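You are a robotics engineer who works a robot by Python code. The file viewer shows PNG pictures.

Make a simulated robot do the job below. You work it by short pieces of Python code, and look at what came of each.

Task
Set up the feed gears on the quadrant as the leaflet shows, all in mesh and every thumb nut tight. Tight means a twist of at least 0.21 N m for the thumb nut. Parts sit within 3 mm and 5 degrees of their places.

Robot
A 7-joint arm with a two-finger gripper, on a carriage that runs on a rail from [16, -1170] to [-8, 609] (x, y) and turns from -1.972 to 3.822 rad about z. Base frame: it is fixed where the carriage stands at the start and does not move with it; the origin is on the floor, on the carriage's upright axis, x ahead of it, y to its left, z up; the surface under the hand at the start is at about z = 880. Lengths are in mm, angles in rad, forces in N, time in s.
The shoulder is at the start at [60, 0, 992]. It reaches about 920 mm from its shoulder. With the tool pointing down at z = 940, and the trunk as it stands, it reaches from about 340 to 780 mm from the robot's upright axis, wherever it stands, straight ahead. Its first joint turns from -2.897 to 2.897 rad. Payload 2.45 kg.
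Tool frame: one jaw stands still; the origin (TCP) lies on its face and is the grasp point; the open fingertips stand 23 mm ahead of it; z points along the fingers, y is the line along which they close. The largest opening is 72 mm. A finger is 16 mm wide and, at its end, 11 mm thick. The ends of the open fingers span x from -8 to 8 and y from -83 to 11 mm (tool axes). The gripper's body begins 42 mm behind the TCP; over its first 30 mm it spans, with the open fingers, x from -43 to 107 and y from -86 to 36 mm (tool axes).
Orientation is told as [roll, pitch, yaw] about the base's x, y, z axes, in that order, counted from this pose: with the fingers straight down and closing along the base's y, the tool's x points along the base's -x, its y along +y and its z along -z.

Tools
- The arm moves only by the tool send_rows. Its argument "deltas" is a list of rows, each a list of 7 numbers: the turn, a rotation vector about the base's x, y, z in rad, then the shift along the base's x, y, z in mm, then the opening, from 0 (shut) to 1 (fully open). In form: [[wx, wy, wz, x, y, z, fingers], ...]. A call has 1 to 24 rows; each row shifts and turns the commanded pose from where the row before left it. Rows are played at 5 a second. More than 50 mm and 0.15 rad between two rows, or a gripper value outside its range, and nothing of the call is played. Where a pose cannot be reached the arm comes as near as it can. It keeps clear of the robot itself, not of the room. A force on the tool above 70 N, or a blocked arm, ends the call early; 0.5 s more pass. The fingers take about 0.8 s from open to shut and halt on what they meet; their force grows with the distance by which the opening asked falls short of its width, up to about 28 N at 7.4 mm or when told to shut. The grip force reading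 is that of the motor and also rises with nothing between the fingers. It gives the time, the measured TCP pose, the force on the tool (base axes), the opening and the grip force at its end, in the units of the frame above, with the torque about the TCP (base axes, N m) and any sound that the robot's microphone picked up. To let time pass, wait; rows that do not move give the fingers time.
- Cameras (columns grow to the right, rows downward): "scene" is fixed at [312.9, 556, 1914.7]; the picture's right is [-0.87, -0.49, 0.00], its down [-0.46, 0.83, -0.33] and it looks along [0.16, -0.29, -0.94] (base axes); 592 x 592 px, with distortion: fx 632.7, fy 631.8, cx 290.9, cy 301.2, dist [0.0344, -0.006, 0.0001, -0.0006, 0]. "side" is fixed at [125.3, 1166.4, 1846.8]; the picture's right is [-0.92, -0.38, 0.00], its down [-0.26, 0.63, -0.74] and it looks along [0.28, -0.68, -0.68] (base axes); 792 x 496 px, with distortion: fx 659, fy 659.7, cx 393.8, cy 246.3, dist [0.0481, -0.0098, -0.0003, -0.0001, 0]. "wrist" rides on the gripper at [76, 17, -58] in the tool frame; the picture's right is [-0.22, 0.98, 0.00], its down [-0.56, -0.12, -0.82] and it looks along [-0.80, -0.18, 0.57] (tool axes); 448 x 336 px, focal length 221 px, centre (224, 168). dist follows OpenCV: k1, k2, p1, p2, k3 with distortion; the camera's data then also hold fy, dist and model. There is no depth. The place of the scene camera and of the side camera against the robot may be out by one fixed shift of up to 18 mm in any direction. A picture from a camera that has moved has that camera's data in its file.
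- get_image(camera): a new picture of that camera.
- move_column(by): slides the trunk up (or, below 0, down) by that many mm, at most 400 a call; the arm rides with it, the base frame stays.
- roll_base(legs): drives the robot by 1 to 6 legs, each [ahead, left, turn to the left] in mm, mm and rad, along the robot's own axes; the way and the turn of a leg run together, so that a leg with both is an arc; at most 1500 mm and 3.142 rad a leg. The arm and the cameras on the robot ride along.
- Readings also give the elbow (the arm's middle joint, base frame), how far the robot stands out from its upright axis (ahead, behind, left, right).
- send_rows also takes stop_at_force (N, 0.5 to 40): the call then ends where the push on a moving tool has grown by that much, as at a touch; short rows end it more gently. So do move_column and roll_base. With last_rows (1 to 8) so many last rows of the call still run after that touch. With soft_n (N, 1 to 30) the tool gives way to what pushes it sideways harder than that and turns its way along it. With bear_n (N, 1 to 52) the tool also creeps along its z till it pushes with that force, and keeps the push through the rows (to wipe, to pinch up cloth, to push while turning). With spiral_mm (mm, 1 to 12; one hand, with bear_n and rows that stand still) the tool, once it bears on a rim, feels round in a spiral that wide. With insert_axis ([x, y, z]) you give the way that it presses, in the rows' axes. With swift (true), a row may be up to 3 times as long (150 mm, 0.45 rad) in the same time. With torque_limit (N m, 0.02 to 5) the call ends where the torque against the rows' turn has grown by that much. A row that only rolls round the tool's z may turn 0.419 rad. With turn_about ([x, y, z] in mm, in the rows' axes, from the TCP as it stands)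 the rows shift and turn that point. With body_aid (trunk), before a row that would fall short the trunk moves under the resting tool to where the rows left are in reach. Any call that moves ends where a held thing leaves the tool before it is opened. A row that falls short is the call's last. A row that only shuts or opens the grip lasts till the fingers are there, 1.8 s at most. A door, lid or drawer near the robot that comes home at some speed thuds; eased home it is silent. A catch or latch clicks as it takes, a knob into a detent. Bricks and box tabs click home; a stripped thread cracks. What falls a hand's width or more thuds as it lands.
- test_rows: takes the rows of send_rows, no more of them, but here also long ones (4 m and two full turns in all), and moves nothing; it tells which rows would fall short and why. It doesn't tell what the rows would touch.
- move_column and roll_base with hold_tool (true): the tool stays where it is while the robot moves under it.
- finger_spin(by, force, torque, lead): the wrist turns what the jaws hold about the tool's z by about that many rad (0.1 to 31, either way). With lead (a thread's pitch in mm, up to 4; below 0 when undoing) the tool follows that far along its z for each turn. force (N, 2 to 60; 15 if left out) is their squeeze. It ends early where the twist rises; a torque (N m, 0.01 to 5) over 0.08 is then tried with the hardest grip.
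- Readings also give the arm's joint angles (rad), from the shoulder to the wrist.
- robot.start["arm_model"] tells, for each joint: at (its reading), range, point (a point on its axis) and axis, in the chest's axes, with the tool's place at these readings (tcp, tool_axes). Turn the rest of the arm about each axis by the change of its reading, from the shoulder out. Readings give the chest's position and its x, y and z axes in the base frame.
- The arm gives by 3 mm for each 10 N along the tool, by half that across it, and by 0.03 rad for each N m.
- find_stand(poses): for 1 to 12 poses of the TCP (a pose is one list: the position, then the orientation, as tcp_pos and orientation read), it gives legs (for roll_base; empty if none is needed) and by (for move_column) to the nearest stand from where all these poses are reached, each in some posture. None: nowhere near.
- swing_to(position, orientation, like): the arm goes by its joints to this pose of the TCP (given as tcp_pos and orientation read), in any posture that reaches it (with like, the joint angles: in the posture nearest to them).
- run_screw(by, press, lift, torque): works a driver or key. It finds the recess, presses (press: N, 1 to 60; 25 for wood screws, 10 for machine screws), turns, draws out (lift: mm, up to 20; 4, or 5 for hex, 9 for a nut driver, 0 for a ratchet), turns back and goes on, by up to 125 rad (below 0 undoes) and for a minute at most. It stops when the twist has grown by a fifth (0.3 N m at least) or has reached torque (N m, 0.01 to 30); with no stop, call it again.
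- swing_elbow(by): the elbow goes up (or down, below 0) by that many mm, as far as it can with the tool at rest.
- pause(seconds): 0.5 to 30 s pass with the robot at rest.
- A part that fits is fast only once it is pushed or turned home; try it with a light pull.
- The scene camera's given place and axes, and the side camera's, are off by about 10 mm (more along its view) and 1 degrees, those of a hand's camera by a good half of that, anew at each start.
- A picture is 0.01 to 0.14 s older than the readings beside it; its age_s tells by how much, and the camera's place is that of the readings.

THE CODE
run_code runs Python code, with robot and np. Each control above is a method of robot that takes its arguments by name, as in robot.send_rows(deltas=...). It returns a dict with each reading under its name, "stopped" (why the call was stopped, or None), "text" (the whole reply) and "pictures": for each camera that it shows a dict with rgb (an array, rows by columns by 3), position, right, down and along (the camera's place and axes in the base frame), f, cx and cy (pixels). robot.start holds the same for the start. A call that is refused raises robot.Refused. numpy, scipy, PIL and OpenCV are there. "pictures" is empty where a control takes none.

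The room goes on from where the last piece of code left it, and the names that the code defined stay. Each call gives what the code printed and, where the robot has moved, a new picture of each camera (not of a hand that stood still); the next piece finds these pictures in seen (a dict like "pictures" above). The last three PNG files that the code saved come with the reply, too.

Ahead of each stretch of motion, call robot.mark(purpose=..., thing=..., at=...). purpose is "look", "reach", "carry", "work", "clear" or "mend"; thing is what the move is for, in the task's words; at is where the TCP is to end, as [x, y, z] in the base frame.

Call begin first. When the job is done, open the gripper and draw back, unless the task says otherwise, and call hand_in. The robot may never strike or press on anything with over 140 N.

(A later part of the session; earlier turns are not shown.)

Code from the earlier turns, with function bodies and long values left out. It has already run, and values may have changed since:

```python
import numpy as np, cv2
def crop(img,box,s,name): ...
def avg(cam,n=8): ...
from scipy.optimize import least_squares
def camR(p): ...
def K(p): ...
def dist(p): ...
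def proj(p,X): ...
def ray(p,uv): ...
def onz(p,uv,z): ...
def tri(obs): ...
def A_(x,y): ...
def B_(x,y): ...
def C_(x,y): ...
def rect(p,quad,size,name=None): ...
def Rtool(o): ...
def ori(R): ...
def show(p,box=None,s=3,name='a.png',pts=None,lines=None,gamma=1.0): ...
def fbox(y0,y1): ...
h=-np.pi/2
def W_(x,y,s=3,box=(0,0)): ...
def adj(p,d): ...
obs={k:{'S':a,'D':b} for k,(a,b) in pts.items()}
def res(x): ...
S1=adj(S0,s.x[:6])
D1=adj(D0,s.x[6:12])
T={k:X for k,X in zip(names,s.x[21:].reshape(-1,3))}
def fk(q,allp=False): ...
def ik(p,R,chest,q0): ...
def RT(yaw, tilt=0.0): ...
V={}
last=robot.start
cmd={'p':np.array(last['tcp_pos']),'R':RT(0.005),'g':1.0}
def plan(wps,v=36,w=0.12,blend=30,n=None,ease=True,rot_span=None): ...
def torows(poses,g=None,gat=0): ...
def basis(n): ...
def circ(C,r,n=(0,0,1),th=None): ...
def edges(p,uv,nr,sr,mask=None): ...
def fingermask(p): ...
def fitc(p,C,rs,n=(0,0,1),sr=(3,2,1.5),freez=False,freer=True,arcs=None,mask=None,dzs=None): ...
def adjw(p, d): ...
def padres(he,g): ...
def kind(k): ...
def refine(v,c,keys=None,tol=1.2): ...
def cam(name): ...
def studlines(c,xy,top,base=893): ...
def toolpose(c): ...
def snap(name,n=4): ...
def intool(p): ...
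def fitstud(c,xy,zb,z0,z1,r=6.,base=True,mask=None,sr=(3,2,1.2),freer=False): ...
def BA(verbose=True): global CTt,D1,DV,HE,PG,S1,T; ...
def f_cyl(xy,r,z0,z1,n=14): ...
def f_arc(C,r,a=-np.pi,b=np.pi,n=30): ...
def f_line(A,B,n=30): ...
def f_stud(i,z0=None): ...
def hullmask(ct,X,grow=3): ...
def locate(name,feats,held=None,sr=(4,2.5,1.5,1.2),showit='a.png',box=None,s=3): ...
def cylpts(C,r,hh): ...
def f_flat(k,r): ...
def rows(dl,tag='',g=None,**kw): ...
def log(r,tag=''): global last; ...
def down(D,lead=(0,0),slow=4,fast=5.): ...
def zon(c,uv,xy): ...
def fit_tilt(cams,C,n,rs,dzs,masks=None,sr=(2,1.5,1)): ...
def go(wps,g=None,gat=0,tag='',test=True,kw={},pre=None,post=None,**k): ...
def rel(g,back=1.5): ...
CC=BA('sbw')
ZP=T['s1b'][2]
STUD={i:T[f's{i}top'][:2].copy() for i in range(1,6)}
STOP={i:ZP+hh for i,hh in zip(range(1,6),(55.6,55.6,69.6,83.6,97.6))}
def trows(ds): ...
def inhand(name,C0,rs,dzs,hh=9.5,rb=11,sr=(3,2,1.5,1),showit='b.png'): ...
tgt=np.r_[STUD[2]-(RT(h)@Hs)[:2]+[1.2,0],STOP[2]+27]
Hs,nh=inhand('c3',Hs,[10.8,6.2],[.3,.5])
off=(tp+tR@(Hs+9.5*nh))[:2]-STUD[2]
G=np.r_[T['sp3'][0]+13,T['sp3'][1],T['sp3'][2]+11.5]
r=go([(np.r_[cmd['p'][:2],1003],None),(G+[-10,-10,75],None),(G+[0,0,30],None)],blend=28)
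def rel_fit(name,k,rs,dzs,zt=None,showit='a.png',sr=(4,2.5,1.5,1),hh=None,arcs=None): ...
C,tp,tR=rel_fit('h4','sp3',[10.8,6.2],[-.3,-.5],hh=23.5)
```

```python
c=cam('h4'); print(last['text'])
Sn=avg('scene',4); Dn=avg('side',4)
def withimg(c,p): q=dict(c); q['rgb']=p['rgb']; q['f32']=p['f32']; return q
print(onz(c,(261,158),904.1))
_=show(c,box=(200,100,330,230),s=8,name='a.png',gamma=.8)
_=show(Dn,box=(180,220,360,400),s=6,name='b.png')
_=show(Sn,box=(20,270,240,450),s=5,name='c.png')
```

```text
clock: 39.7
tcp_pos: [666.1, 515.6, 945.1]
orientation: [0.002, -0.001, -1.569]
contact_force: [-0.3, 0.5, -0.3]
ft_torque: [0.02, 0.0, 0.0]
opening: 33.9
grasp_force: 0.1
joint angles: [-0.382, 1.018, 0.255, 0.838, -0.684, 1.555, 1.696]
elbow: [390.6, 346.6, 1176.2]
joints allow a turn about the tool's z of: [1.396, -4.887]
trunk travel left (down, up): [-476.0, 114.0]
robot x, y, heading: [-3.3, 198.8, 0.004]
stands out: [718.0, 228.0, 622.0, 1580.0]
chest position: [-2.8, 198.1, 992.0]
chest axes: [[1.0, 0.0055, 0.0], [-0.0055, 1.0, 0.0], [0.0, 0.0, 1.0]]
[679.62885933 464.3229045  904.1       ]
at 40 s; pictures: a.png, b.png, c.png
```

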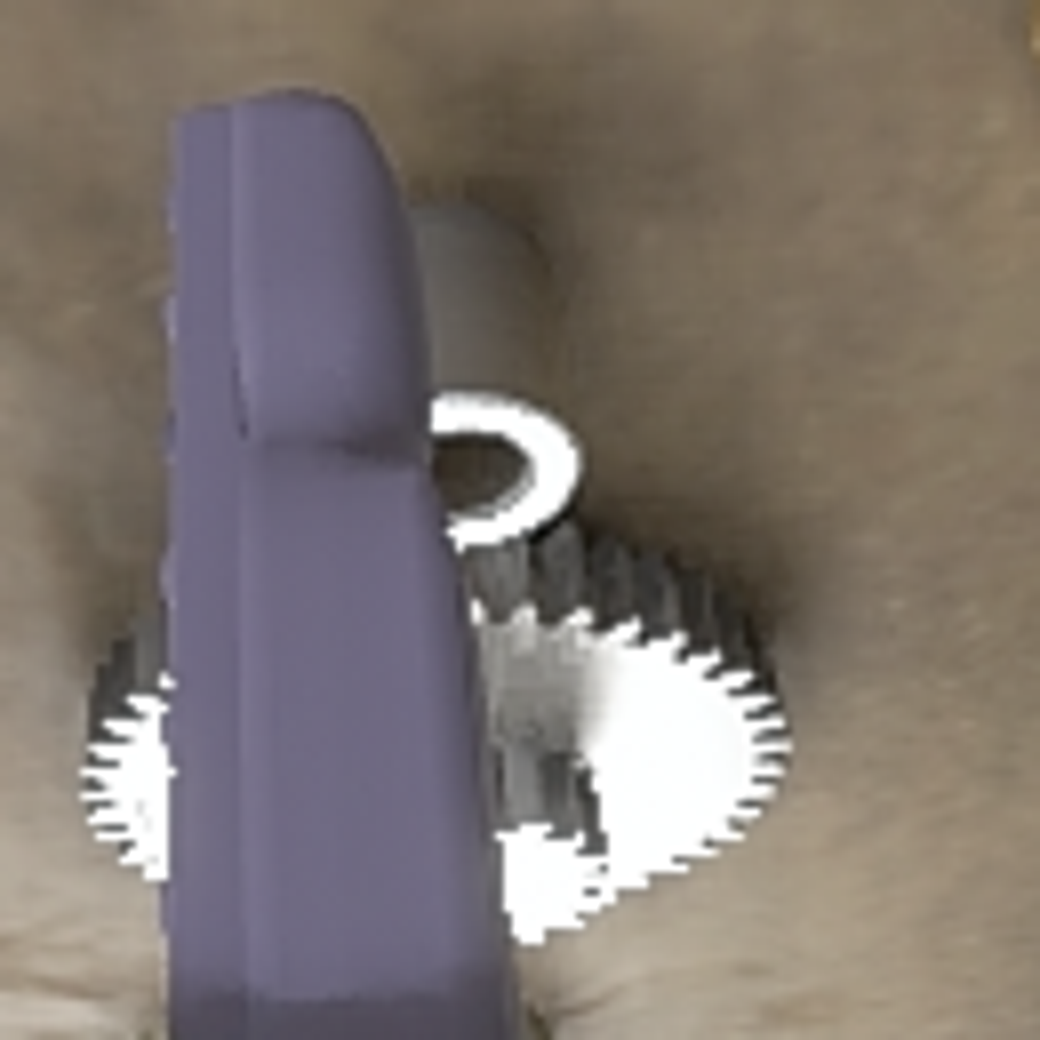

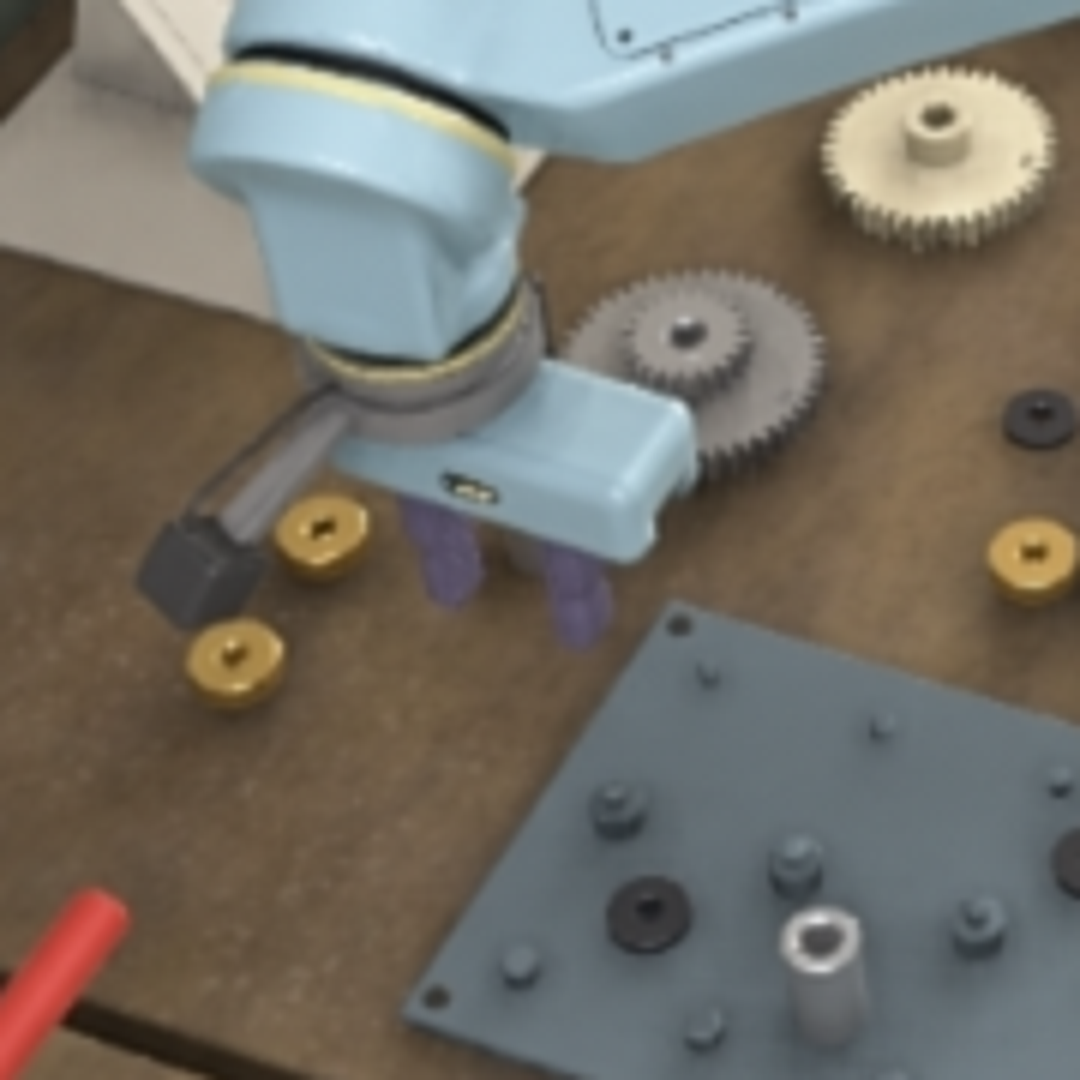

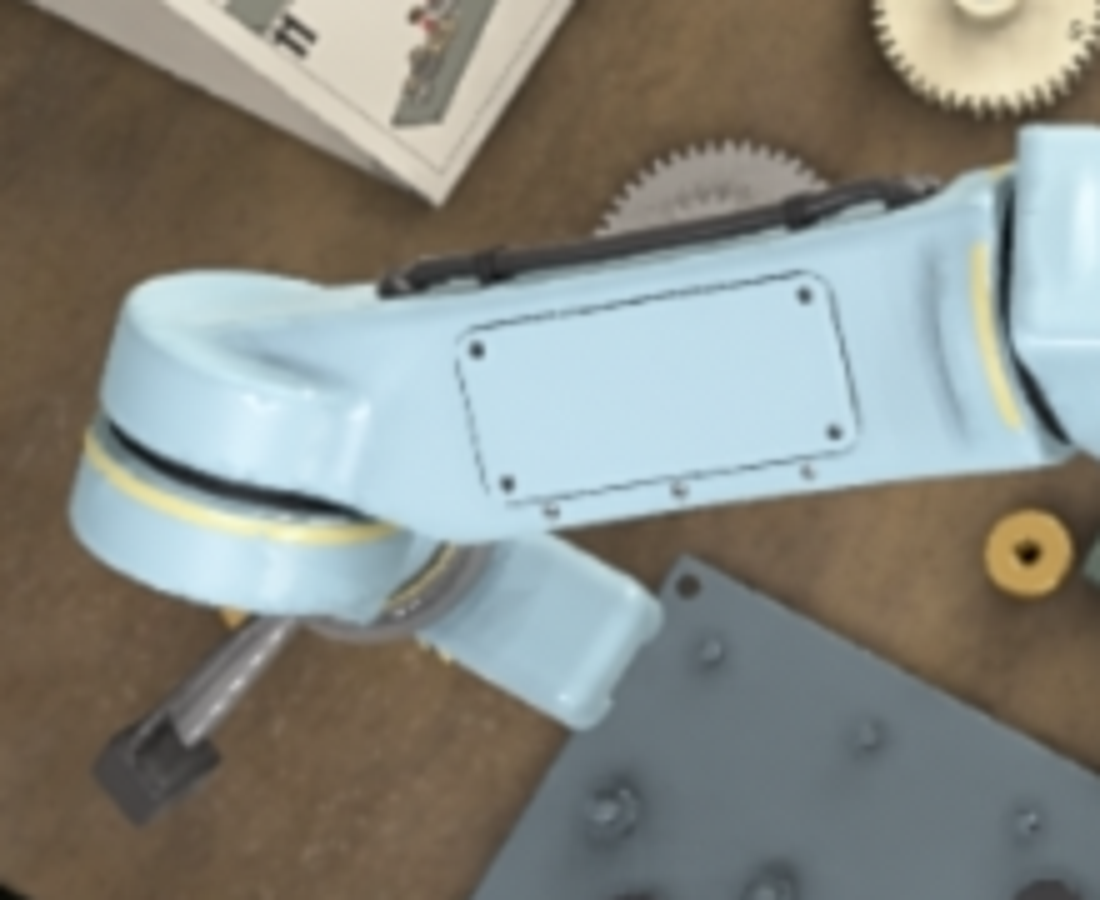

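```python
obs.pop('sp3')
C,rr,e,E=fitc(c,[679.6,464.3,904.1],[11,6.8],mask=fingermask(c),freer=False); print(C,e); T['sp3']=C
G=np.r_[C[0]+13.5,C[1]-.5,C[2]+11.5]
robot.mark(purpose='reach',thing='medium spacer',at=G.round(1).tolist())
r=go([(G+[0,0,24],None)],v=25)
snap('h4'); C,tp,tR=rel_fit('h4','sp3',[10.8,6.2],[-.3,-.5],hh=23.5)
```

```text
[680.27340647 463.5916768  904.1       ] 0.5895294947020479
 stop: None | tcp [693.5, 464.4, 938.0] ori [0.002, 0.001, -1.569] F [1.1, -0.5, 0.0] T [-0.01, 0.0, 0.01] open 33.9 g 0.0 t 40.8
    cmd [693.8 463.1 939.6] meas-cmd [-0.3  1.3 -1.6]
    q [-0.304, 1.037, 0.243, 0.812, -0.677, 1.562, 1.602] trunk [-476.0, 114.0]
sp3 base [677.72 463.53 904.1 ] map [680.27 463.59 904.1 ] tool [ -1.36 -15.88  33.33] e 0.19 | free z tool [ -1.65 -16.02  33.71] tp-cmd [-0.27  1.82 -2.13]
at 41 s; pictures: scene, wrist, side, a.png
```

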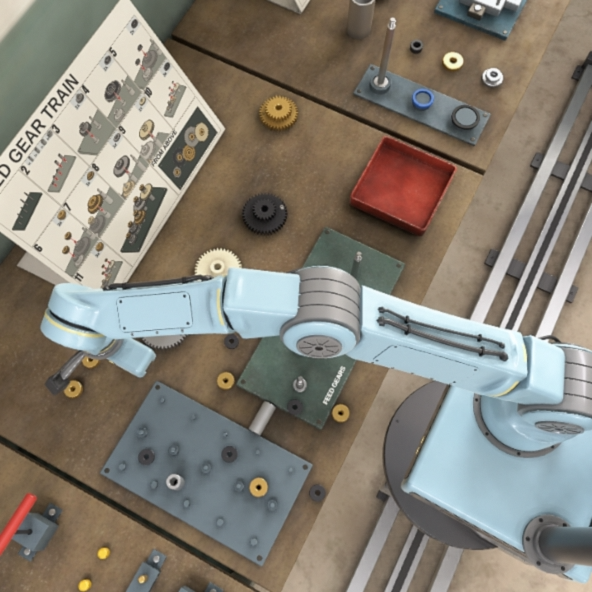

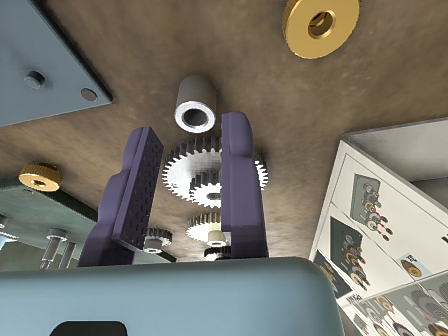

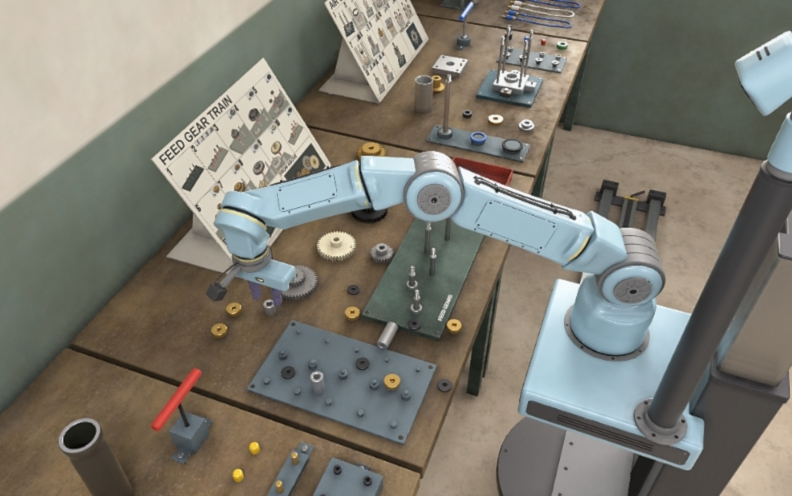

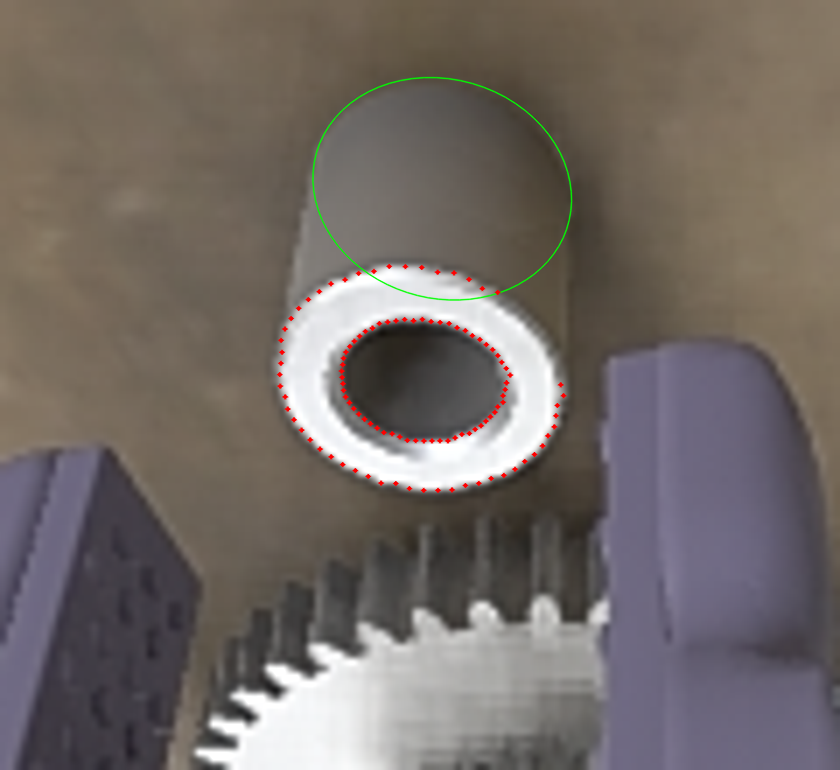

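```python
def descend(dt,f=3):
    D=dt[2]; n=max(1,int(np.ceil((D-3)/5))); st=(D-3)/n
    return rows(trows([(dt[0],dt[1],st)]+[(0,0,st)]*(n-1)+[(0,0,2),(0,0,1)]),stop_at_force=f)
def close(gap,g=0,dx=0):
    return rows(trows([(dx,-gap,0),(0,0,0),(0,0,0)]),g=g)
r=descend((-1.2,-2.9,21.7)); assert not r['stopped']
snap('t3'); Ci,ni=inhand('t3',[0,-13,11.5],[10.8,6.2],[.3,.5],hh=23.5,sr=(5,3,2,1.5,1),showit='c.png')
assert abs(Ci[0])<2.5 and -16<Ci[1]<-10.5
r=close(-Ci[1]-11.2); assert 19<r['opening']<22.5
snap('g3'); Hs,nh=inhand('g3',[Ci[0],-10.6,Ci[2]],[10.8,6.2],[.3,.5],hh=23.5,showit=None)
tgt=np.r_[STUD[3]-(RT(h)@Hs)[:2],STOP[3]+Hs[2]+23.5+5]
robot.mark(purpose='carry',thing='medium spacer',at=[tgt[0],tgt[1],ZP+Hs[2]+23.5])
r=go([(cmd['p']+[-5,-5,85],None),(tgt+[10,8,28],RT(h)),(tgt,None)],blend=32)
snap('c5'); Hs,nh=inhand('c5',Hs,[10.8,6.2],[.3,.5],hh=23.5)
c,tp,tR=locate('c5',f_stud(3)+f_stud(4)+f_stud(5)+[f_flat('gsmall',5.9),f_flat('gblack',5.9),f_flat('q3',4.1),f_flat('q4',4.1)],held=cylpts(Hs,11,23.5))
print((tp+tR@(Hs+23.5*nh))-np.r_[STUD[3],STOP[3]])
```

```text
stop: None | tcp [690.8, 463.1, 917.6] ori [0.002, -0.001, -1.569] F [-0.1, 0.8, 0.0] T [0.02, 0.0, -0.02] open 33.9 g 0.1 t 42.4
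    cmd [690.9 461.9 917.9] meas-cmd [-0.1  1.2 -0.3]
in hand [ -1.2  -13.47  13.28] [-0.029 -0.004  1.   ] 0.21
 stop: None | tcp [688.2, 462.5, 916.7] ori [0.002, 0.001, -1.569] F [0.9, 0.7, 2.1] T [0.03, 0.0, 0.01] open 20.9 g 28.1 t 43.0
    ['mean force: [0.34, 0.2, 1.9]']
    cmd [688.6 461.9 917.9] meas-cmd [-0.4  0.6 -1.2]
in hand [ 3.5  -8.35  8.01] [0.036 0.058 0.998] 0.18
 stop: None | tcp [422.7, 253.9, 1001.0] ori [0.004, 0.001, -1.57] F [0.2, -0.4, 6.4] T [0.03, 0.05, 0.03] open 20.9 g 27.6 t 46.1
    cmd [422.2 253.6 999.8] meas-cmd [0.5 0.3 1.2]
    q [0.136, 0.195, 0.318, 2.171, -0.328, 0.915, 1.573] trunk [-476.0, 114.0]
in hand [ 1.13 -9.4  10.3 ] [0.027 0.027 0.999] 0.16
c5 tool [421.45 253.84 999.56] sd [0.2  0.18 0.26] vis-read [-1.25 -0.06 -1.44] vis-cmd [-0.76  0.2  -0.2 ] rot [ 0.0005 -0.0054 -0.0023] n 243 med 0.33
[-0.97476663 -1.48572666  2.48005991]
at 46 s; pictures: scene, wrist, side, c.png, b.png, a.png
```

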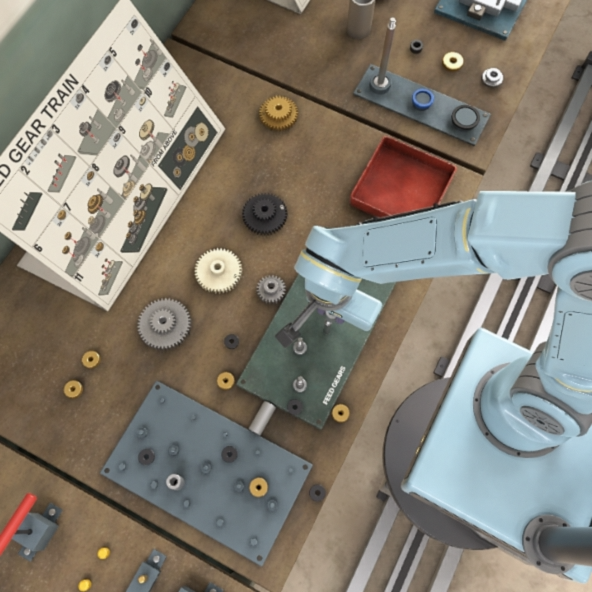

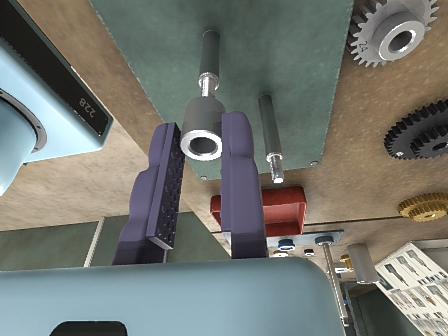

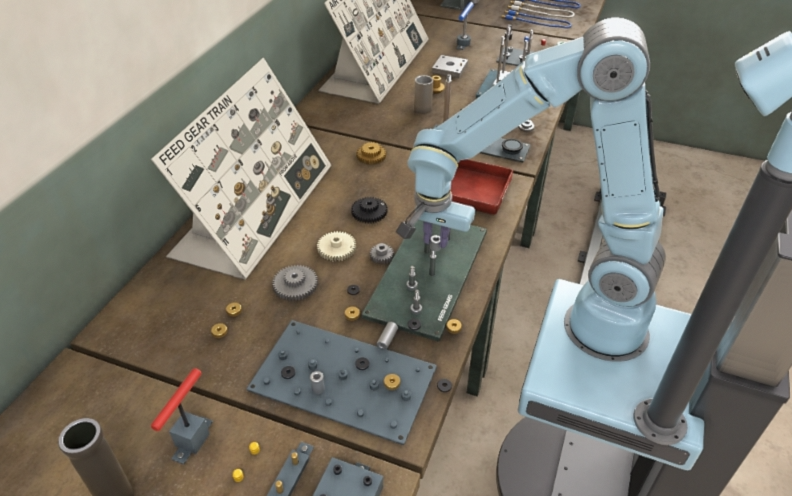

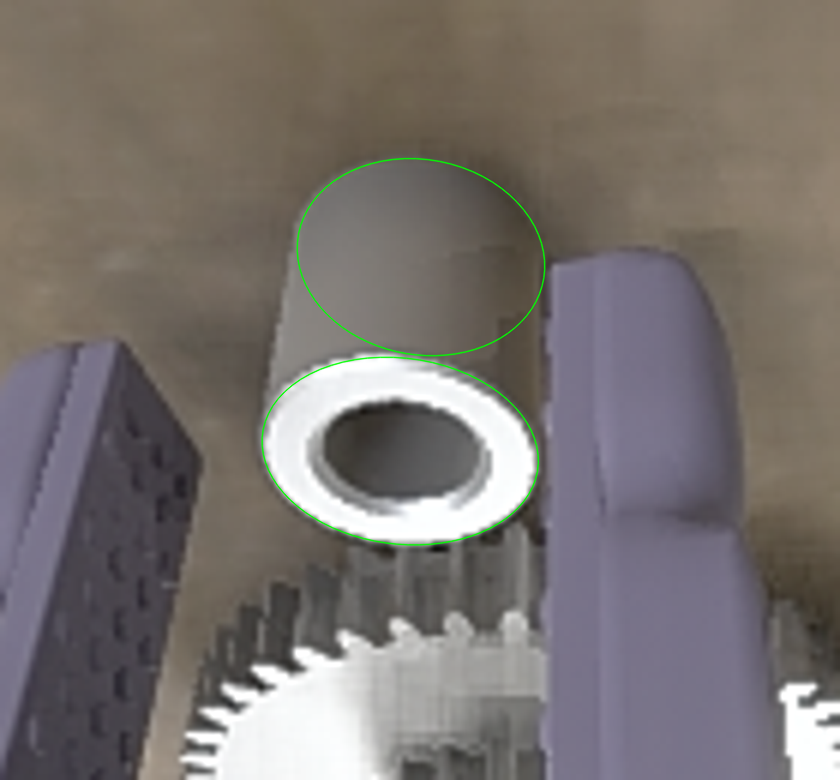

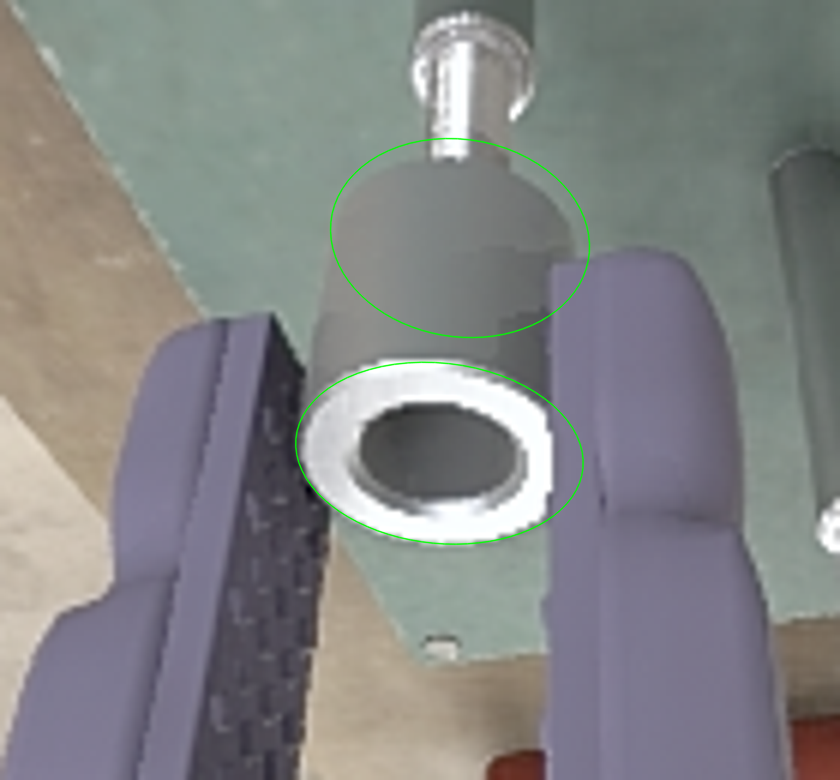

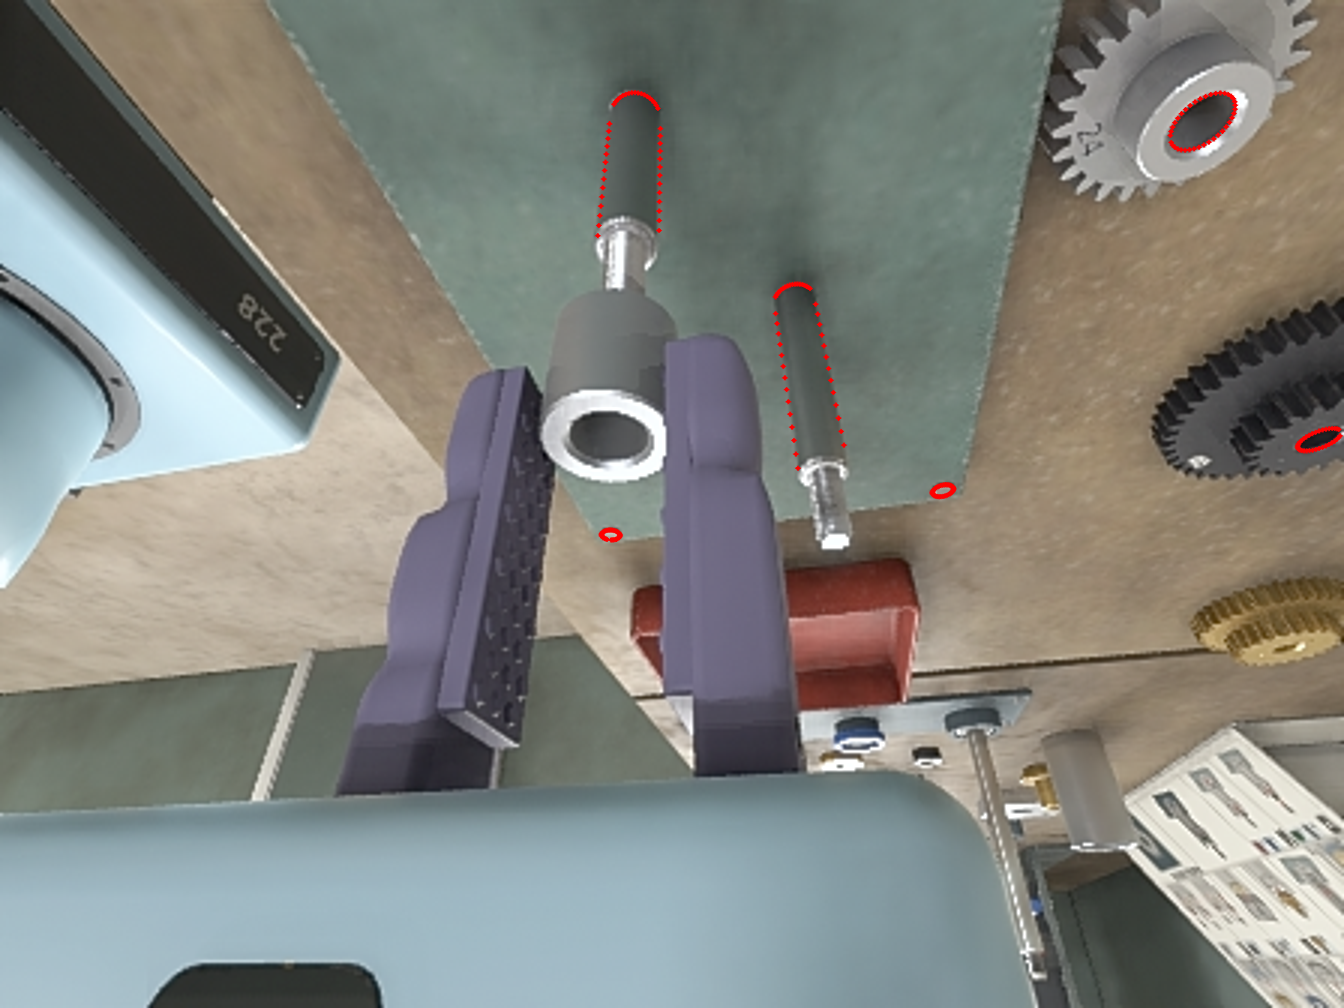

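```python
def inhand(name,C0,R,hh,rh=6.2,zsd=.7,ysd=.15,tsd=.01,sr=(3,2,1.5,1),showit='b.png',body=True,ch=.3,box=(130,70,270,200),usey=True,Rb=None):
    """held round part: top centre in tool frame; radii get a free bloom term"""
    p=V[name];ct=intool(p);m=fingermask(p);C0=np.array(C0,float)
    if usey: C0[1]=-p['open']/2-.15
    x=np.zeros(7);a0=np.arctan2(ct['position'][1]-C0[1],ct['position'][0]-C0[0])
    def model(x):
        n=np.array([x[3],x[4],1.]);n/=np.linalg.norm(n);C=C0+x[:3];L=[]
        th=np.linspace(0,2*np.pi,48,endpoint=False)
        L.append((C+ch*n,R-.2+x[5],th));L.append((C+.5*n,rh+x[6],th))
        if body: L.append((C+(hh-.3)*n,(Rb or R),a0+np.linspace(-1.3,1.3,24)))
        U=np.concatenate([proj(ct,circ(c,r,n,t)) for c,r,t in L]);U2=np.concatenate([proj(ct,circ(c,r,n,t+.01)) for c,r,t in L]);N=U2-U;N=np.c_[N[:,1],-N[:,0]]
        return U,N/np.linalg.norm(N,axis=1)[:,None],C,n
    for s_ in sr:
        U,N,_,_=model(x);e,ok,_=edges(ct,U,N,s_,m)
        def f(x):
            r=((model(x)[0]-e)*N).sum(1)[ok]/.4
            return np.r_[np.sign(r)*np.sqrt(np.log1p(r*r))*.5,x/[5,ysd if usey else 5,zsd,tsd,.003,.25,.25]]
        x=least_squares(f,x,x_scale=[1,1,1,.01,.01,1,1]).x
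    U,N,C,n=model(x);print('in hand',C.round(2),n.round(3),'dr',x[5:].round(2),'med',np.median(np.abs(((U-e)*N).sum(1)[ok])).round(2),ok.sum())
    if showit: show(ct,box=box,s=6,pts=U[ok],gamma=.7,name=showit)
    return C,n
_=inhand('t3',[-1.2,-13.5,13],11,23.5,usey=False,showit=None)
_=inhand('g3',[-1.2,0,13],11,23.5,showit='a.png')
Hs,nh=inhand('c5',[-1.2,0,13],11,23.5)
print((tp+tR@(Hs+23.5*nh))-np.r_[STUD[3],STOP[3]])
_=inhand('p1',[-.3,0,13.4],11,9.5,showit=None);_=inhand('c2',[-.3,0,13.4],11,9.5,showit=None);_=inhand('c4',[.3,0,14.6],11,9.5,showit=None)
c5=CC['c5']
for i in (3,4): print(i,fitstud(c5,STUD[i],ZP,ZP+4,STOP[i]-22,r=5.8,mask=fingermask(c5)|hullmask(intool(c5),cylpts(Hs,11,23.5)))[:3],STUD[i])
```

```text
in hand [ -1.26 -13.53  13.36] [-0.006 -0.001  1.   ] dr [ 0.19 -0.06] med 0.16 106
in hand [ -1.66 -10.61  13.1 ] [-0.004  0.     1.   ] dr [ 0.13 -0.05] med 0.17 100
in hand [ -1.63 -10.59  12.98] [-0.001  0.     1.   ] dr [ 0.08 -0.06] med 0.16 102
[-2.79804628 -4.90431364 -0.23005584]
in hand [  0.38 -10.5   13.11] [-0.003 -0.     1.   ] dr [0.15 0.21] med 0.19 70
in hand [  0.33 -10.54  13.25] [-0.003 -0.     1.   ] dr [0.17 0.02] med 0.23 101
in hand [  0.52 -10.51  14.38] [0.001 0.    1.   ] dr [0.07 0.05] med 0.2 92
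3 (array([413.53807635, 257.1689133 ]), np.float64(5.8), 0.24167861270839444) [413.86127592 257.13472463]
4 (array([446.36232103, 197.90293106]), np.float64(5.8), 0.10915768237466561) [446.12230081 198.16507211]
at 46 s; pictures: a.png, b.png
```

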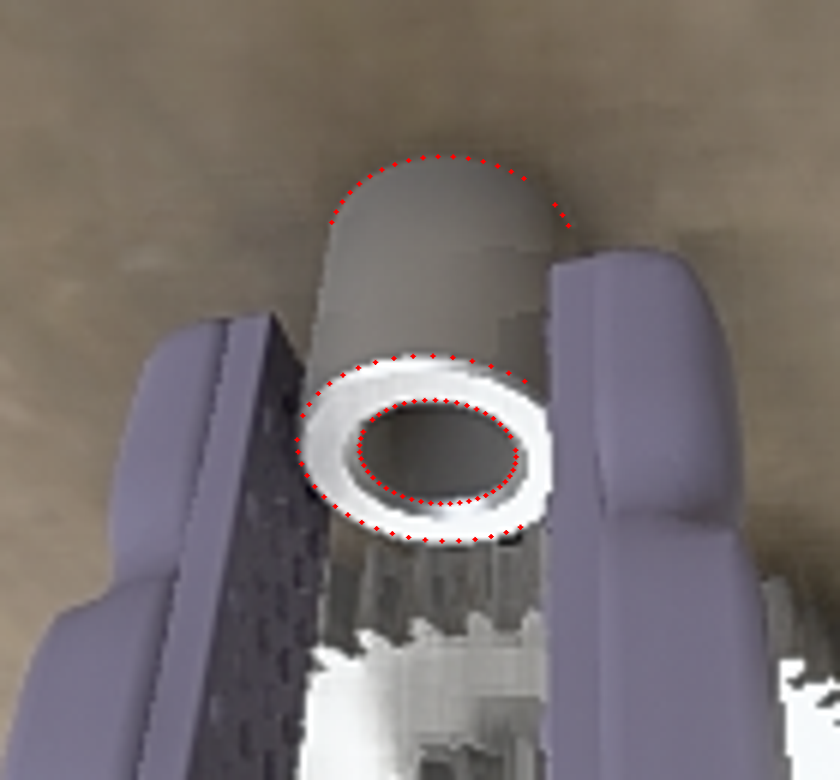

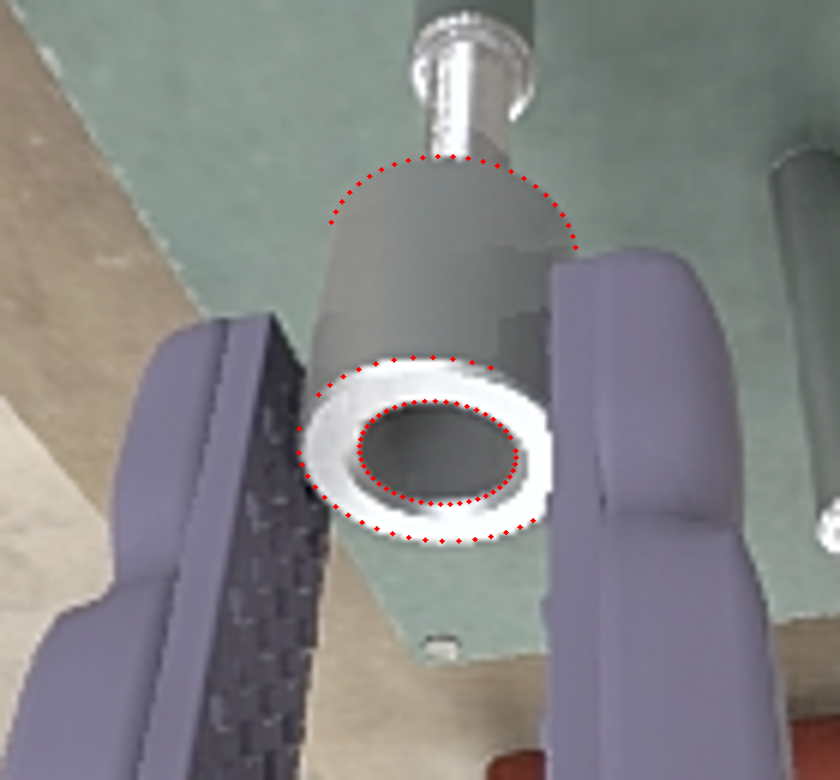

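```python
STUD[3]=np.array([413.6,257.1]); STUD[4]=np.array([446.2,198.0])
robot.mark(purpose='mend',thing='medium spacer',at=[424.8,258.5,1002])
r=rows([(0,0,3),(2.5,4.7,0),(0,0,-1)])
robot.mark(purpose='carry',thing='medium spacer',at=[424.8,258.5,930])
r=rows([(0,0,-3),(0,0,-5),(0,0,-5),(0,0,-3)],stop_at_force=5)
snap('c6')
F3=[f_flat('gsmall',5.9),f_flat('gblack',5.9),f_flat('q3',4.1),f_flat('q4',4.1)]
c,tp,tR=locate('c6',f_stud(3)+f_stud(4)+F3,held=cylpts(Hs,11,23.5),showit=None)
off=(tp+tR@(Hs+23.5*nh))[:2]-STUD[3]; print(off)
if not r['stopped'] and np.linalg.norm(off)<2.2:
    D=tp[2]-(ZP+Hs[2]+23.5)+3
    r=rows(down(D,-off*.8,slow=6),stop_at_force=6)
    snap('p3'); _=show(V['p3'],box=(120,40,330,270),s=4,gamma=.8)
```

```text
stop: None | tcp [424.2, 257.3, 1000.8] ori [0.002, -0.001, -1.569] F [0.0, 0.5, -0.6] T [0.01, 0.01, 0.01] open 20.9 g 28.4 t 47.0
    cmd [ 424.7  258.3 1001.8] meas-cmd [-0.5 -1.  -1. ]
 stop: None | tcp [425.8, 258.3, 984.8] ori [0.002, -0.001, -1.569] F [0.0, -0.3, -0.7] T [-0.02, 0.02, 0.02] open 20.9 g 28.3 t 48.2
    cmd [424.7 258.3 985.8] meas-cmd [ 1.1 -0.  -1. ]
c6 tool [424.61 259.02 983.45] sd [0.18 0.17 0.24] vis-read [-1.19  0.72 -1.35] vis-cmd [-0.1   0.68 -2.3 ] rot [-0.0014 -0.0037 -0.0017] n 229 med 0.25
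[0.55809954 0.23385988]
 stop: stopped in row 3: the force on the tool changed by as much as was asked; the commanded pose now lies on the ro | tcp [424.2, 258.5, 980.5] ori [0.002, -0.001, -1.569] F [0.3, -0.3, -0.2] T [0.0, -0.02, -0.02] open 20.9 g 27.9 t 49.2
    cmd [424.3 258.2 980.5] meas-cmd [-0.1  0.3  0. ]
at 49 s; pictures: scene, wrist, side, a.png
```

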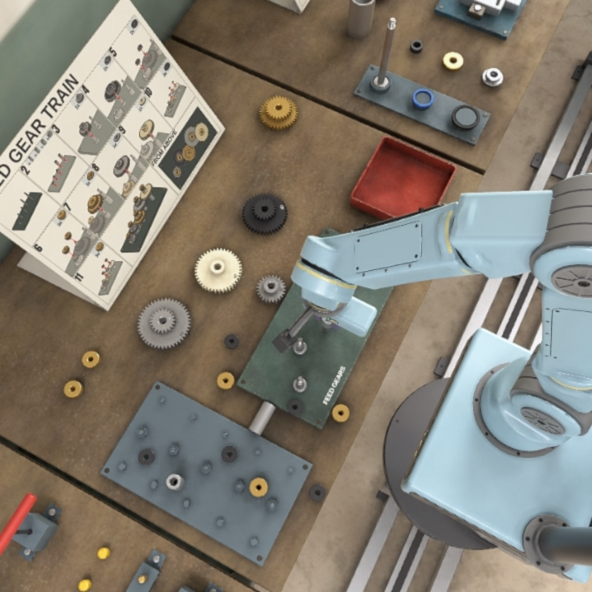

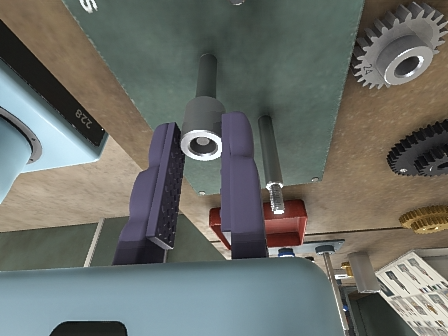

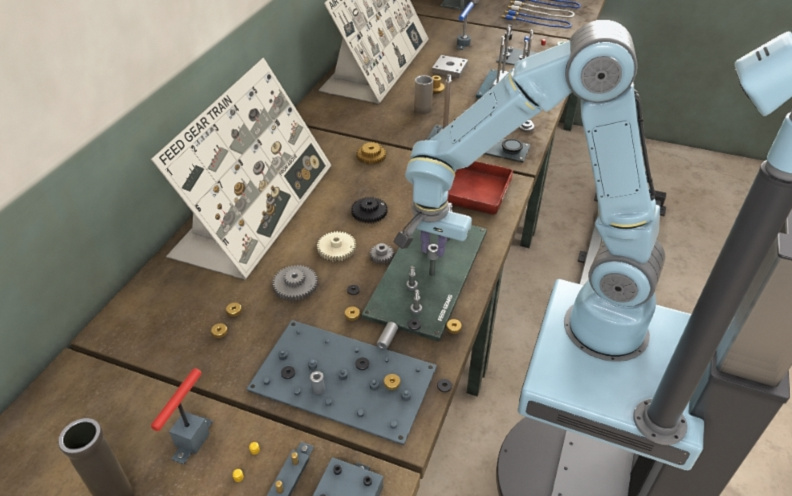

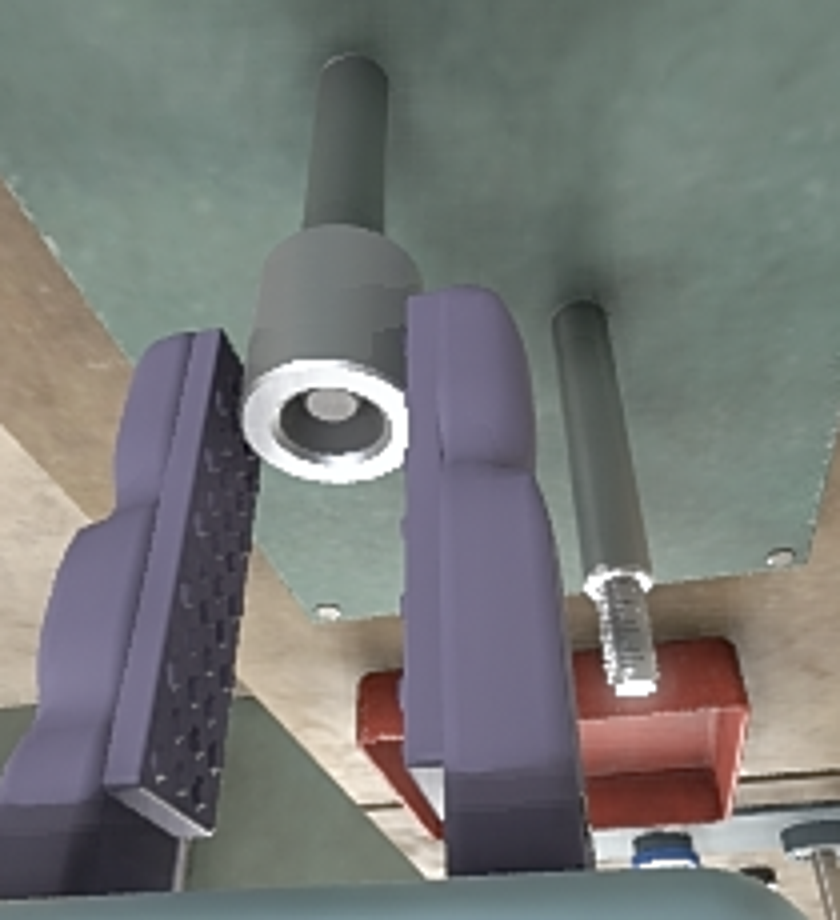

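```python
c,tp,tR=locate('p3',f_stud(3)+f_stud(4)+F3,held=cylpts(Hs,11,23.5),showit=None)
Hs,nh=inhand('p3',[-1.6,0,13],11,23.5,showit=None)
print((tp+tR@(Hs+23.5*nh))-np.r_[STUD[3],STOP[3]])
ct=intool(V['p3']); zt=(tR.T@(np.r_[STUD[3],STOP[3]]-tp))[2]
C,rr,e,E=fitc(ct,onz(ct,W_(331,402,4,(120,40)),zt),[2.9],sr=(1.5,1),arcs=[(80,300)]); print(C,rr,e)
m=fingermask(c)|hullmask(ct,cylpts(Hs,11,23.5))
xy,_,e,E=fitstud(c,STUD[3],ZP,ZP+4,STOP[3]-22,r=5.8,mask=m);print(xy,e)
_=show(c,box=(175,45,240,170),s=9,pts=E,gamma=.7)
```

```text
p3 tool [424.25 258.84 979.51] sd [0.18 0.17 0.23] vis-read [ 0.05  0.34 -0.99] vis-cmd [-0.02  0.69 -0.99] rot [-0.0014 -0.0043 -0.0015] n 223 med 0.28
in hand [ -1.7  -10.6   13.04] [-0.002  0.     1.   ] dr [ 0.08 -0.05] med 0.15 101
[  0.20554462  -0.04491101 -20.31789429]
[ -1.29074609 -10.70024213  16.21768808] [3.00366544] 0.07605016949327305
[413.55897068 257.32023928] 0.2544409378936635
at 49 s; pictures: a.png
```

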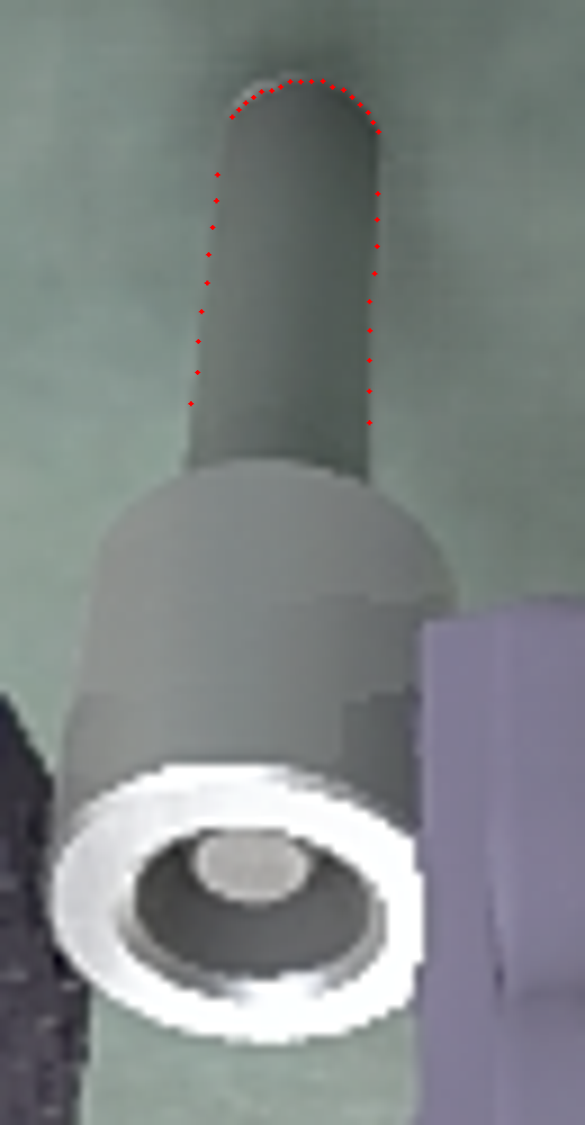

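```python
D=tp[2]-(ZP+Hs[2]+23.5)+3
r=rows([(-.1,.2,-1),(0,0,-1.5),(0,0,-2.5)]+down(D-5,slow=6),stop_at_force=8)
snap('p3'); _=show(V['p3'],box=(120,40,330,270),s=4,gamma=.8)
```

```text
stop: stopped in row 18: the force on the tool changed by as much as was asked; the commanded pose now lies on the r | tcp [425.0, 259.4, 931.5] ori [0.002, -0.001, -1.569] F [-0.4, 0.1, -0.1] T [-0.02, 0.02, 0.0] open 20.9 g 27.8 t 53.6
    cmd [424.2 258.4 931.5] meas-cmd [0.8 1.  0. ]
at 54 s; pictures: scene, wrist, side, a.png
```

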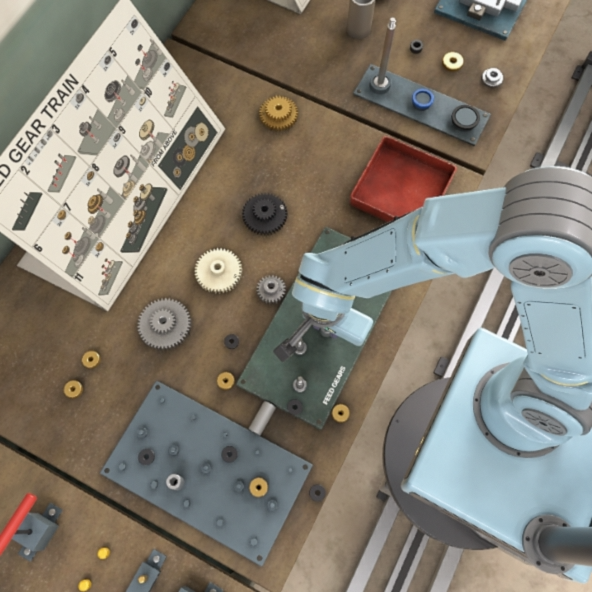

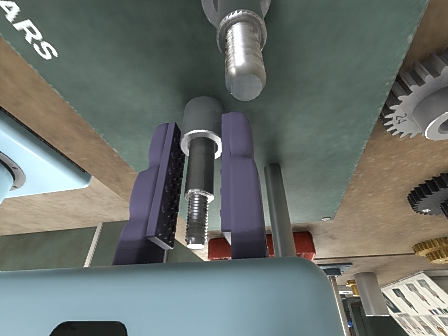

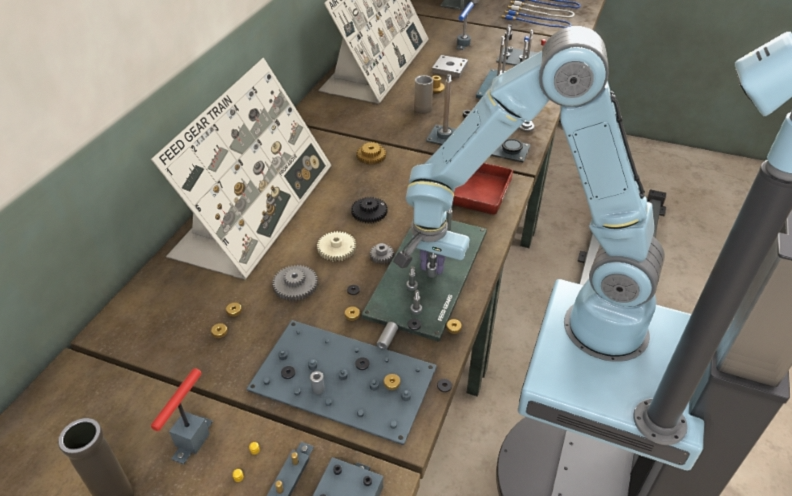

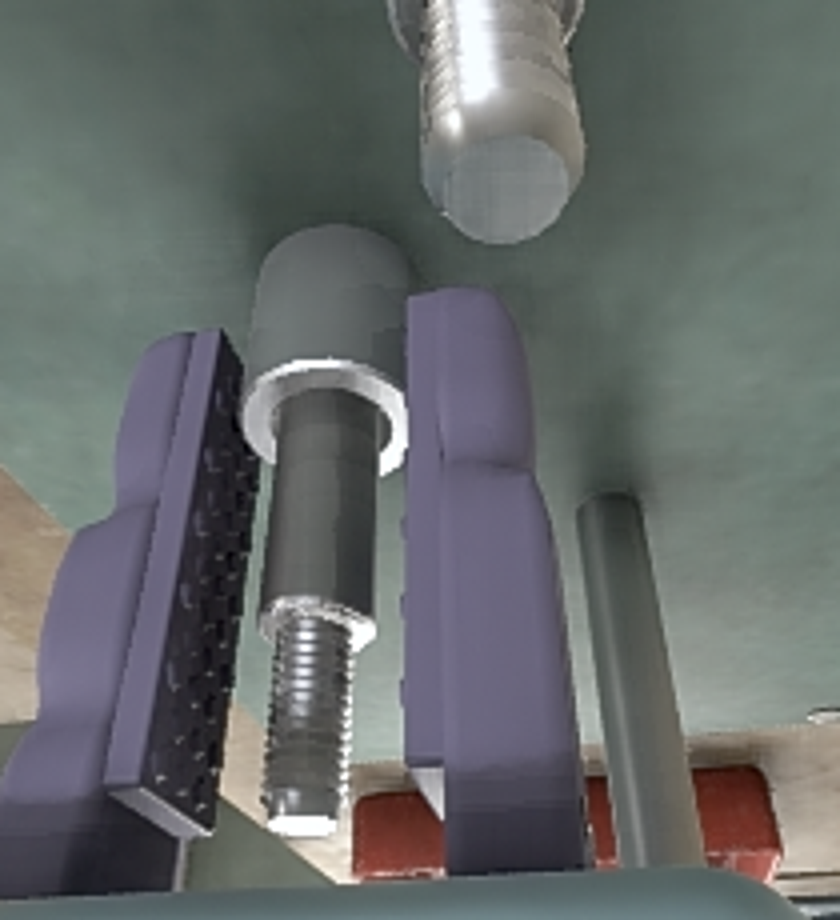

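```python
def release(thing,g=34,back=1.5):
    robot.mark(purpose='clear',thing=thing,at=(cmd['p']+cmd['R'][:,1]*back+[0,0,1]).round(1).tolist()); return rows(rel(g,back))
def checkS(keys=None,n=3,name='c.png'):
    """compare the parts' places with the map in the scene camera"""
    Sn=withimg(S1,avg('scene',n)); Dn=withimg(D1,avg('side',n)); out={}
    for k in keys:
        o=[]
        for c0,c1 in ((S1,Sn),(D1,Dn)):
            u=proj(c0,T[k])[0].round().astype(int);w=11
            a=c0['f32'][u[1]-w:u[1]+w+1,u[0]-w:u[0]+w+1];b=c1['f32'][u[1]-w:u[1]+w+1,u[0]-w:u[0]+w+1]
            o.append(round(float(np.corrcoef((a-a.mean((0,1))).ravel(),(b-b.mean((0,1))).ravel())[0,1]),2))
        out[k]=o
    print(out); return Sn,Dn
r=release('medium spacer')
G=np.r_[T['sp4'][0]+13.5,T['sp4'][1],T['sp4'][2]+11.5]
robot.mark(purpose='reach',thing='long spacer',at=G.round(1).tolist())
r=go([(np.r_[cmd['p'][:2],1012],None),(G+[-3,-12,72],None),(G+[0,0,27],None)],blend=28)
snap('h5'); C,tp,tR=rel_fit('h5','sp4',[10.8,6.2],[-.3,-.5],hh=37.5)
```

```text
stop: None | tcp [426.6, 258.9, 931.8] ori [0.002, -0.001, -1.569] F [1.4, 0.2, 0.5] T [-0.01, 0.0, -0.01] open 33.9 g 0.1 t 54.6
    cmd [425.7 258.4 932.5] meas-cmd [ 0.9  0.5 -0.7]
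 stop: None | tcp [518.5, 591.1, 960.6] ori [0.002, -0.001, -1.57] F [0.3, 0.2, 0.6] T [-0.03, 0.02, 0.03] open 33.9 g 0.0 t 57.8
    cmd [518.2 591.8 961.7] meas-cmd [ 0.3 -0.7 -1.1]
    q [-0.517, 0.766, 0.328, 1.332, -0.614, 1.279, 2.101] trunk [-476.0, 114.0]
sp4 base [505.34 591.7  923.22] map [504.71 591.78 923.22] tool [  0.04 -12.04  36.64] e 0.21 | free z tool [  1.11 -11.57  35.2 ] tp-cmd [-0.95 -0.09 -1.82]
at 58 s; pictures: scene, wrist, side, a.png
```

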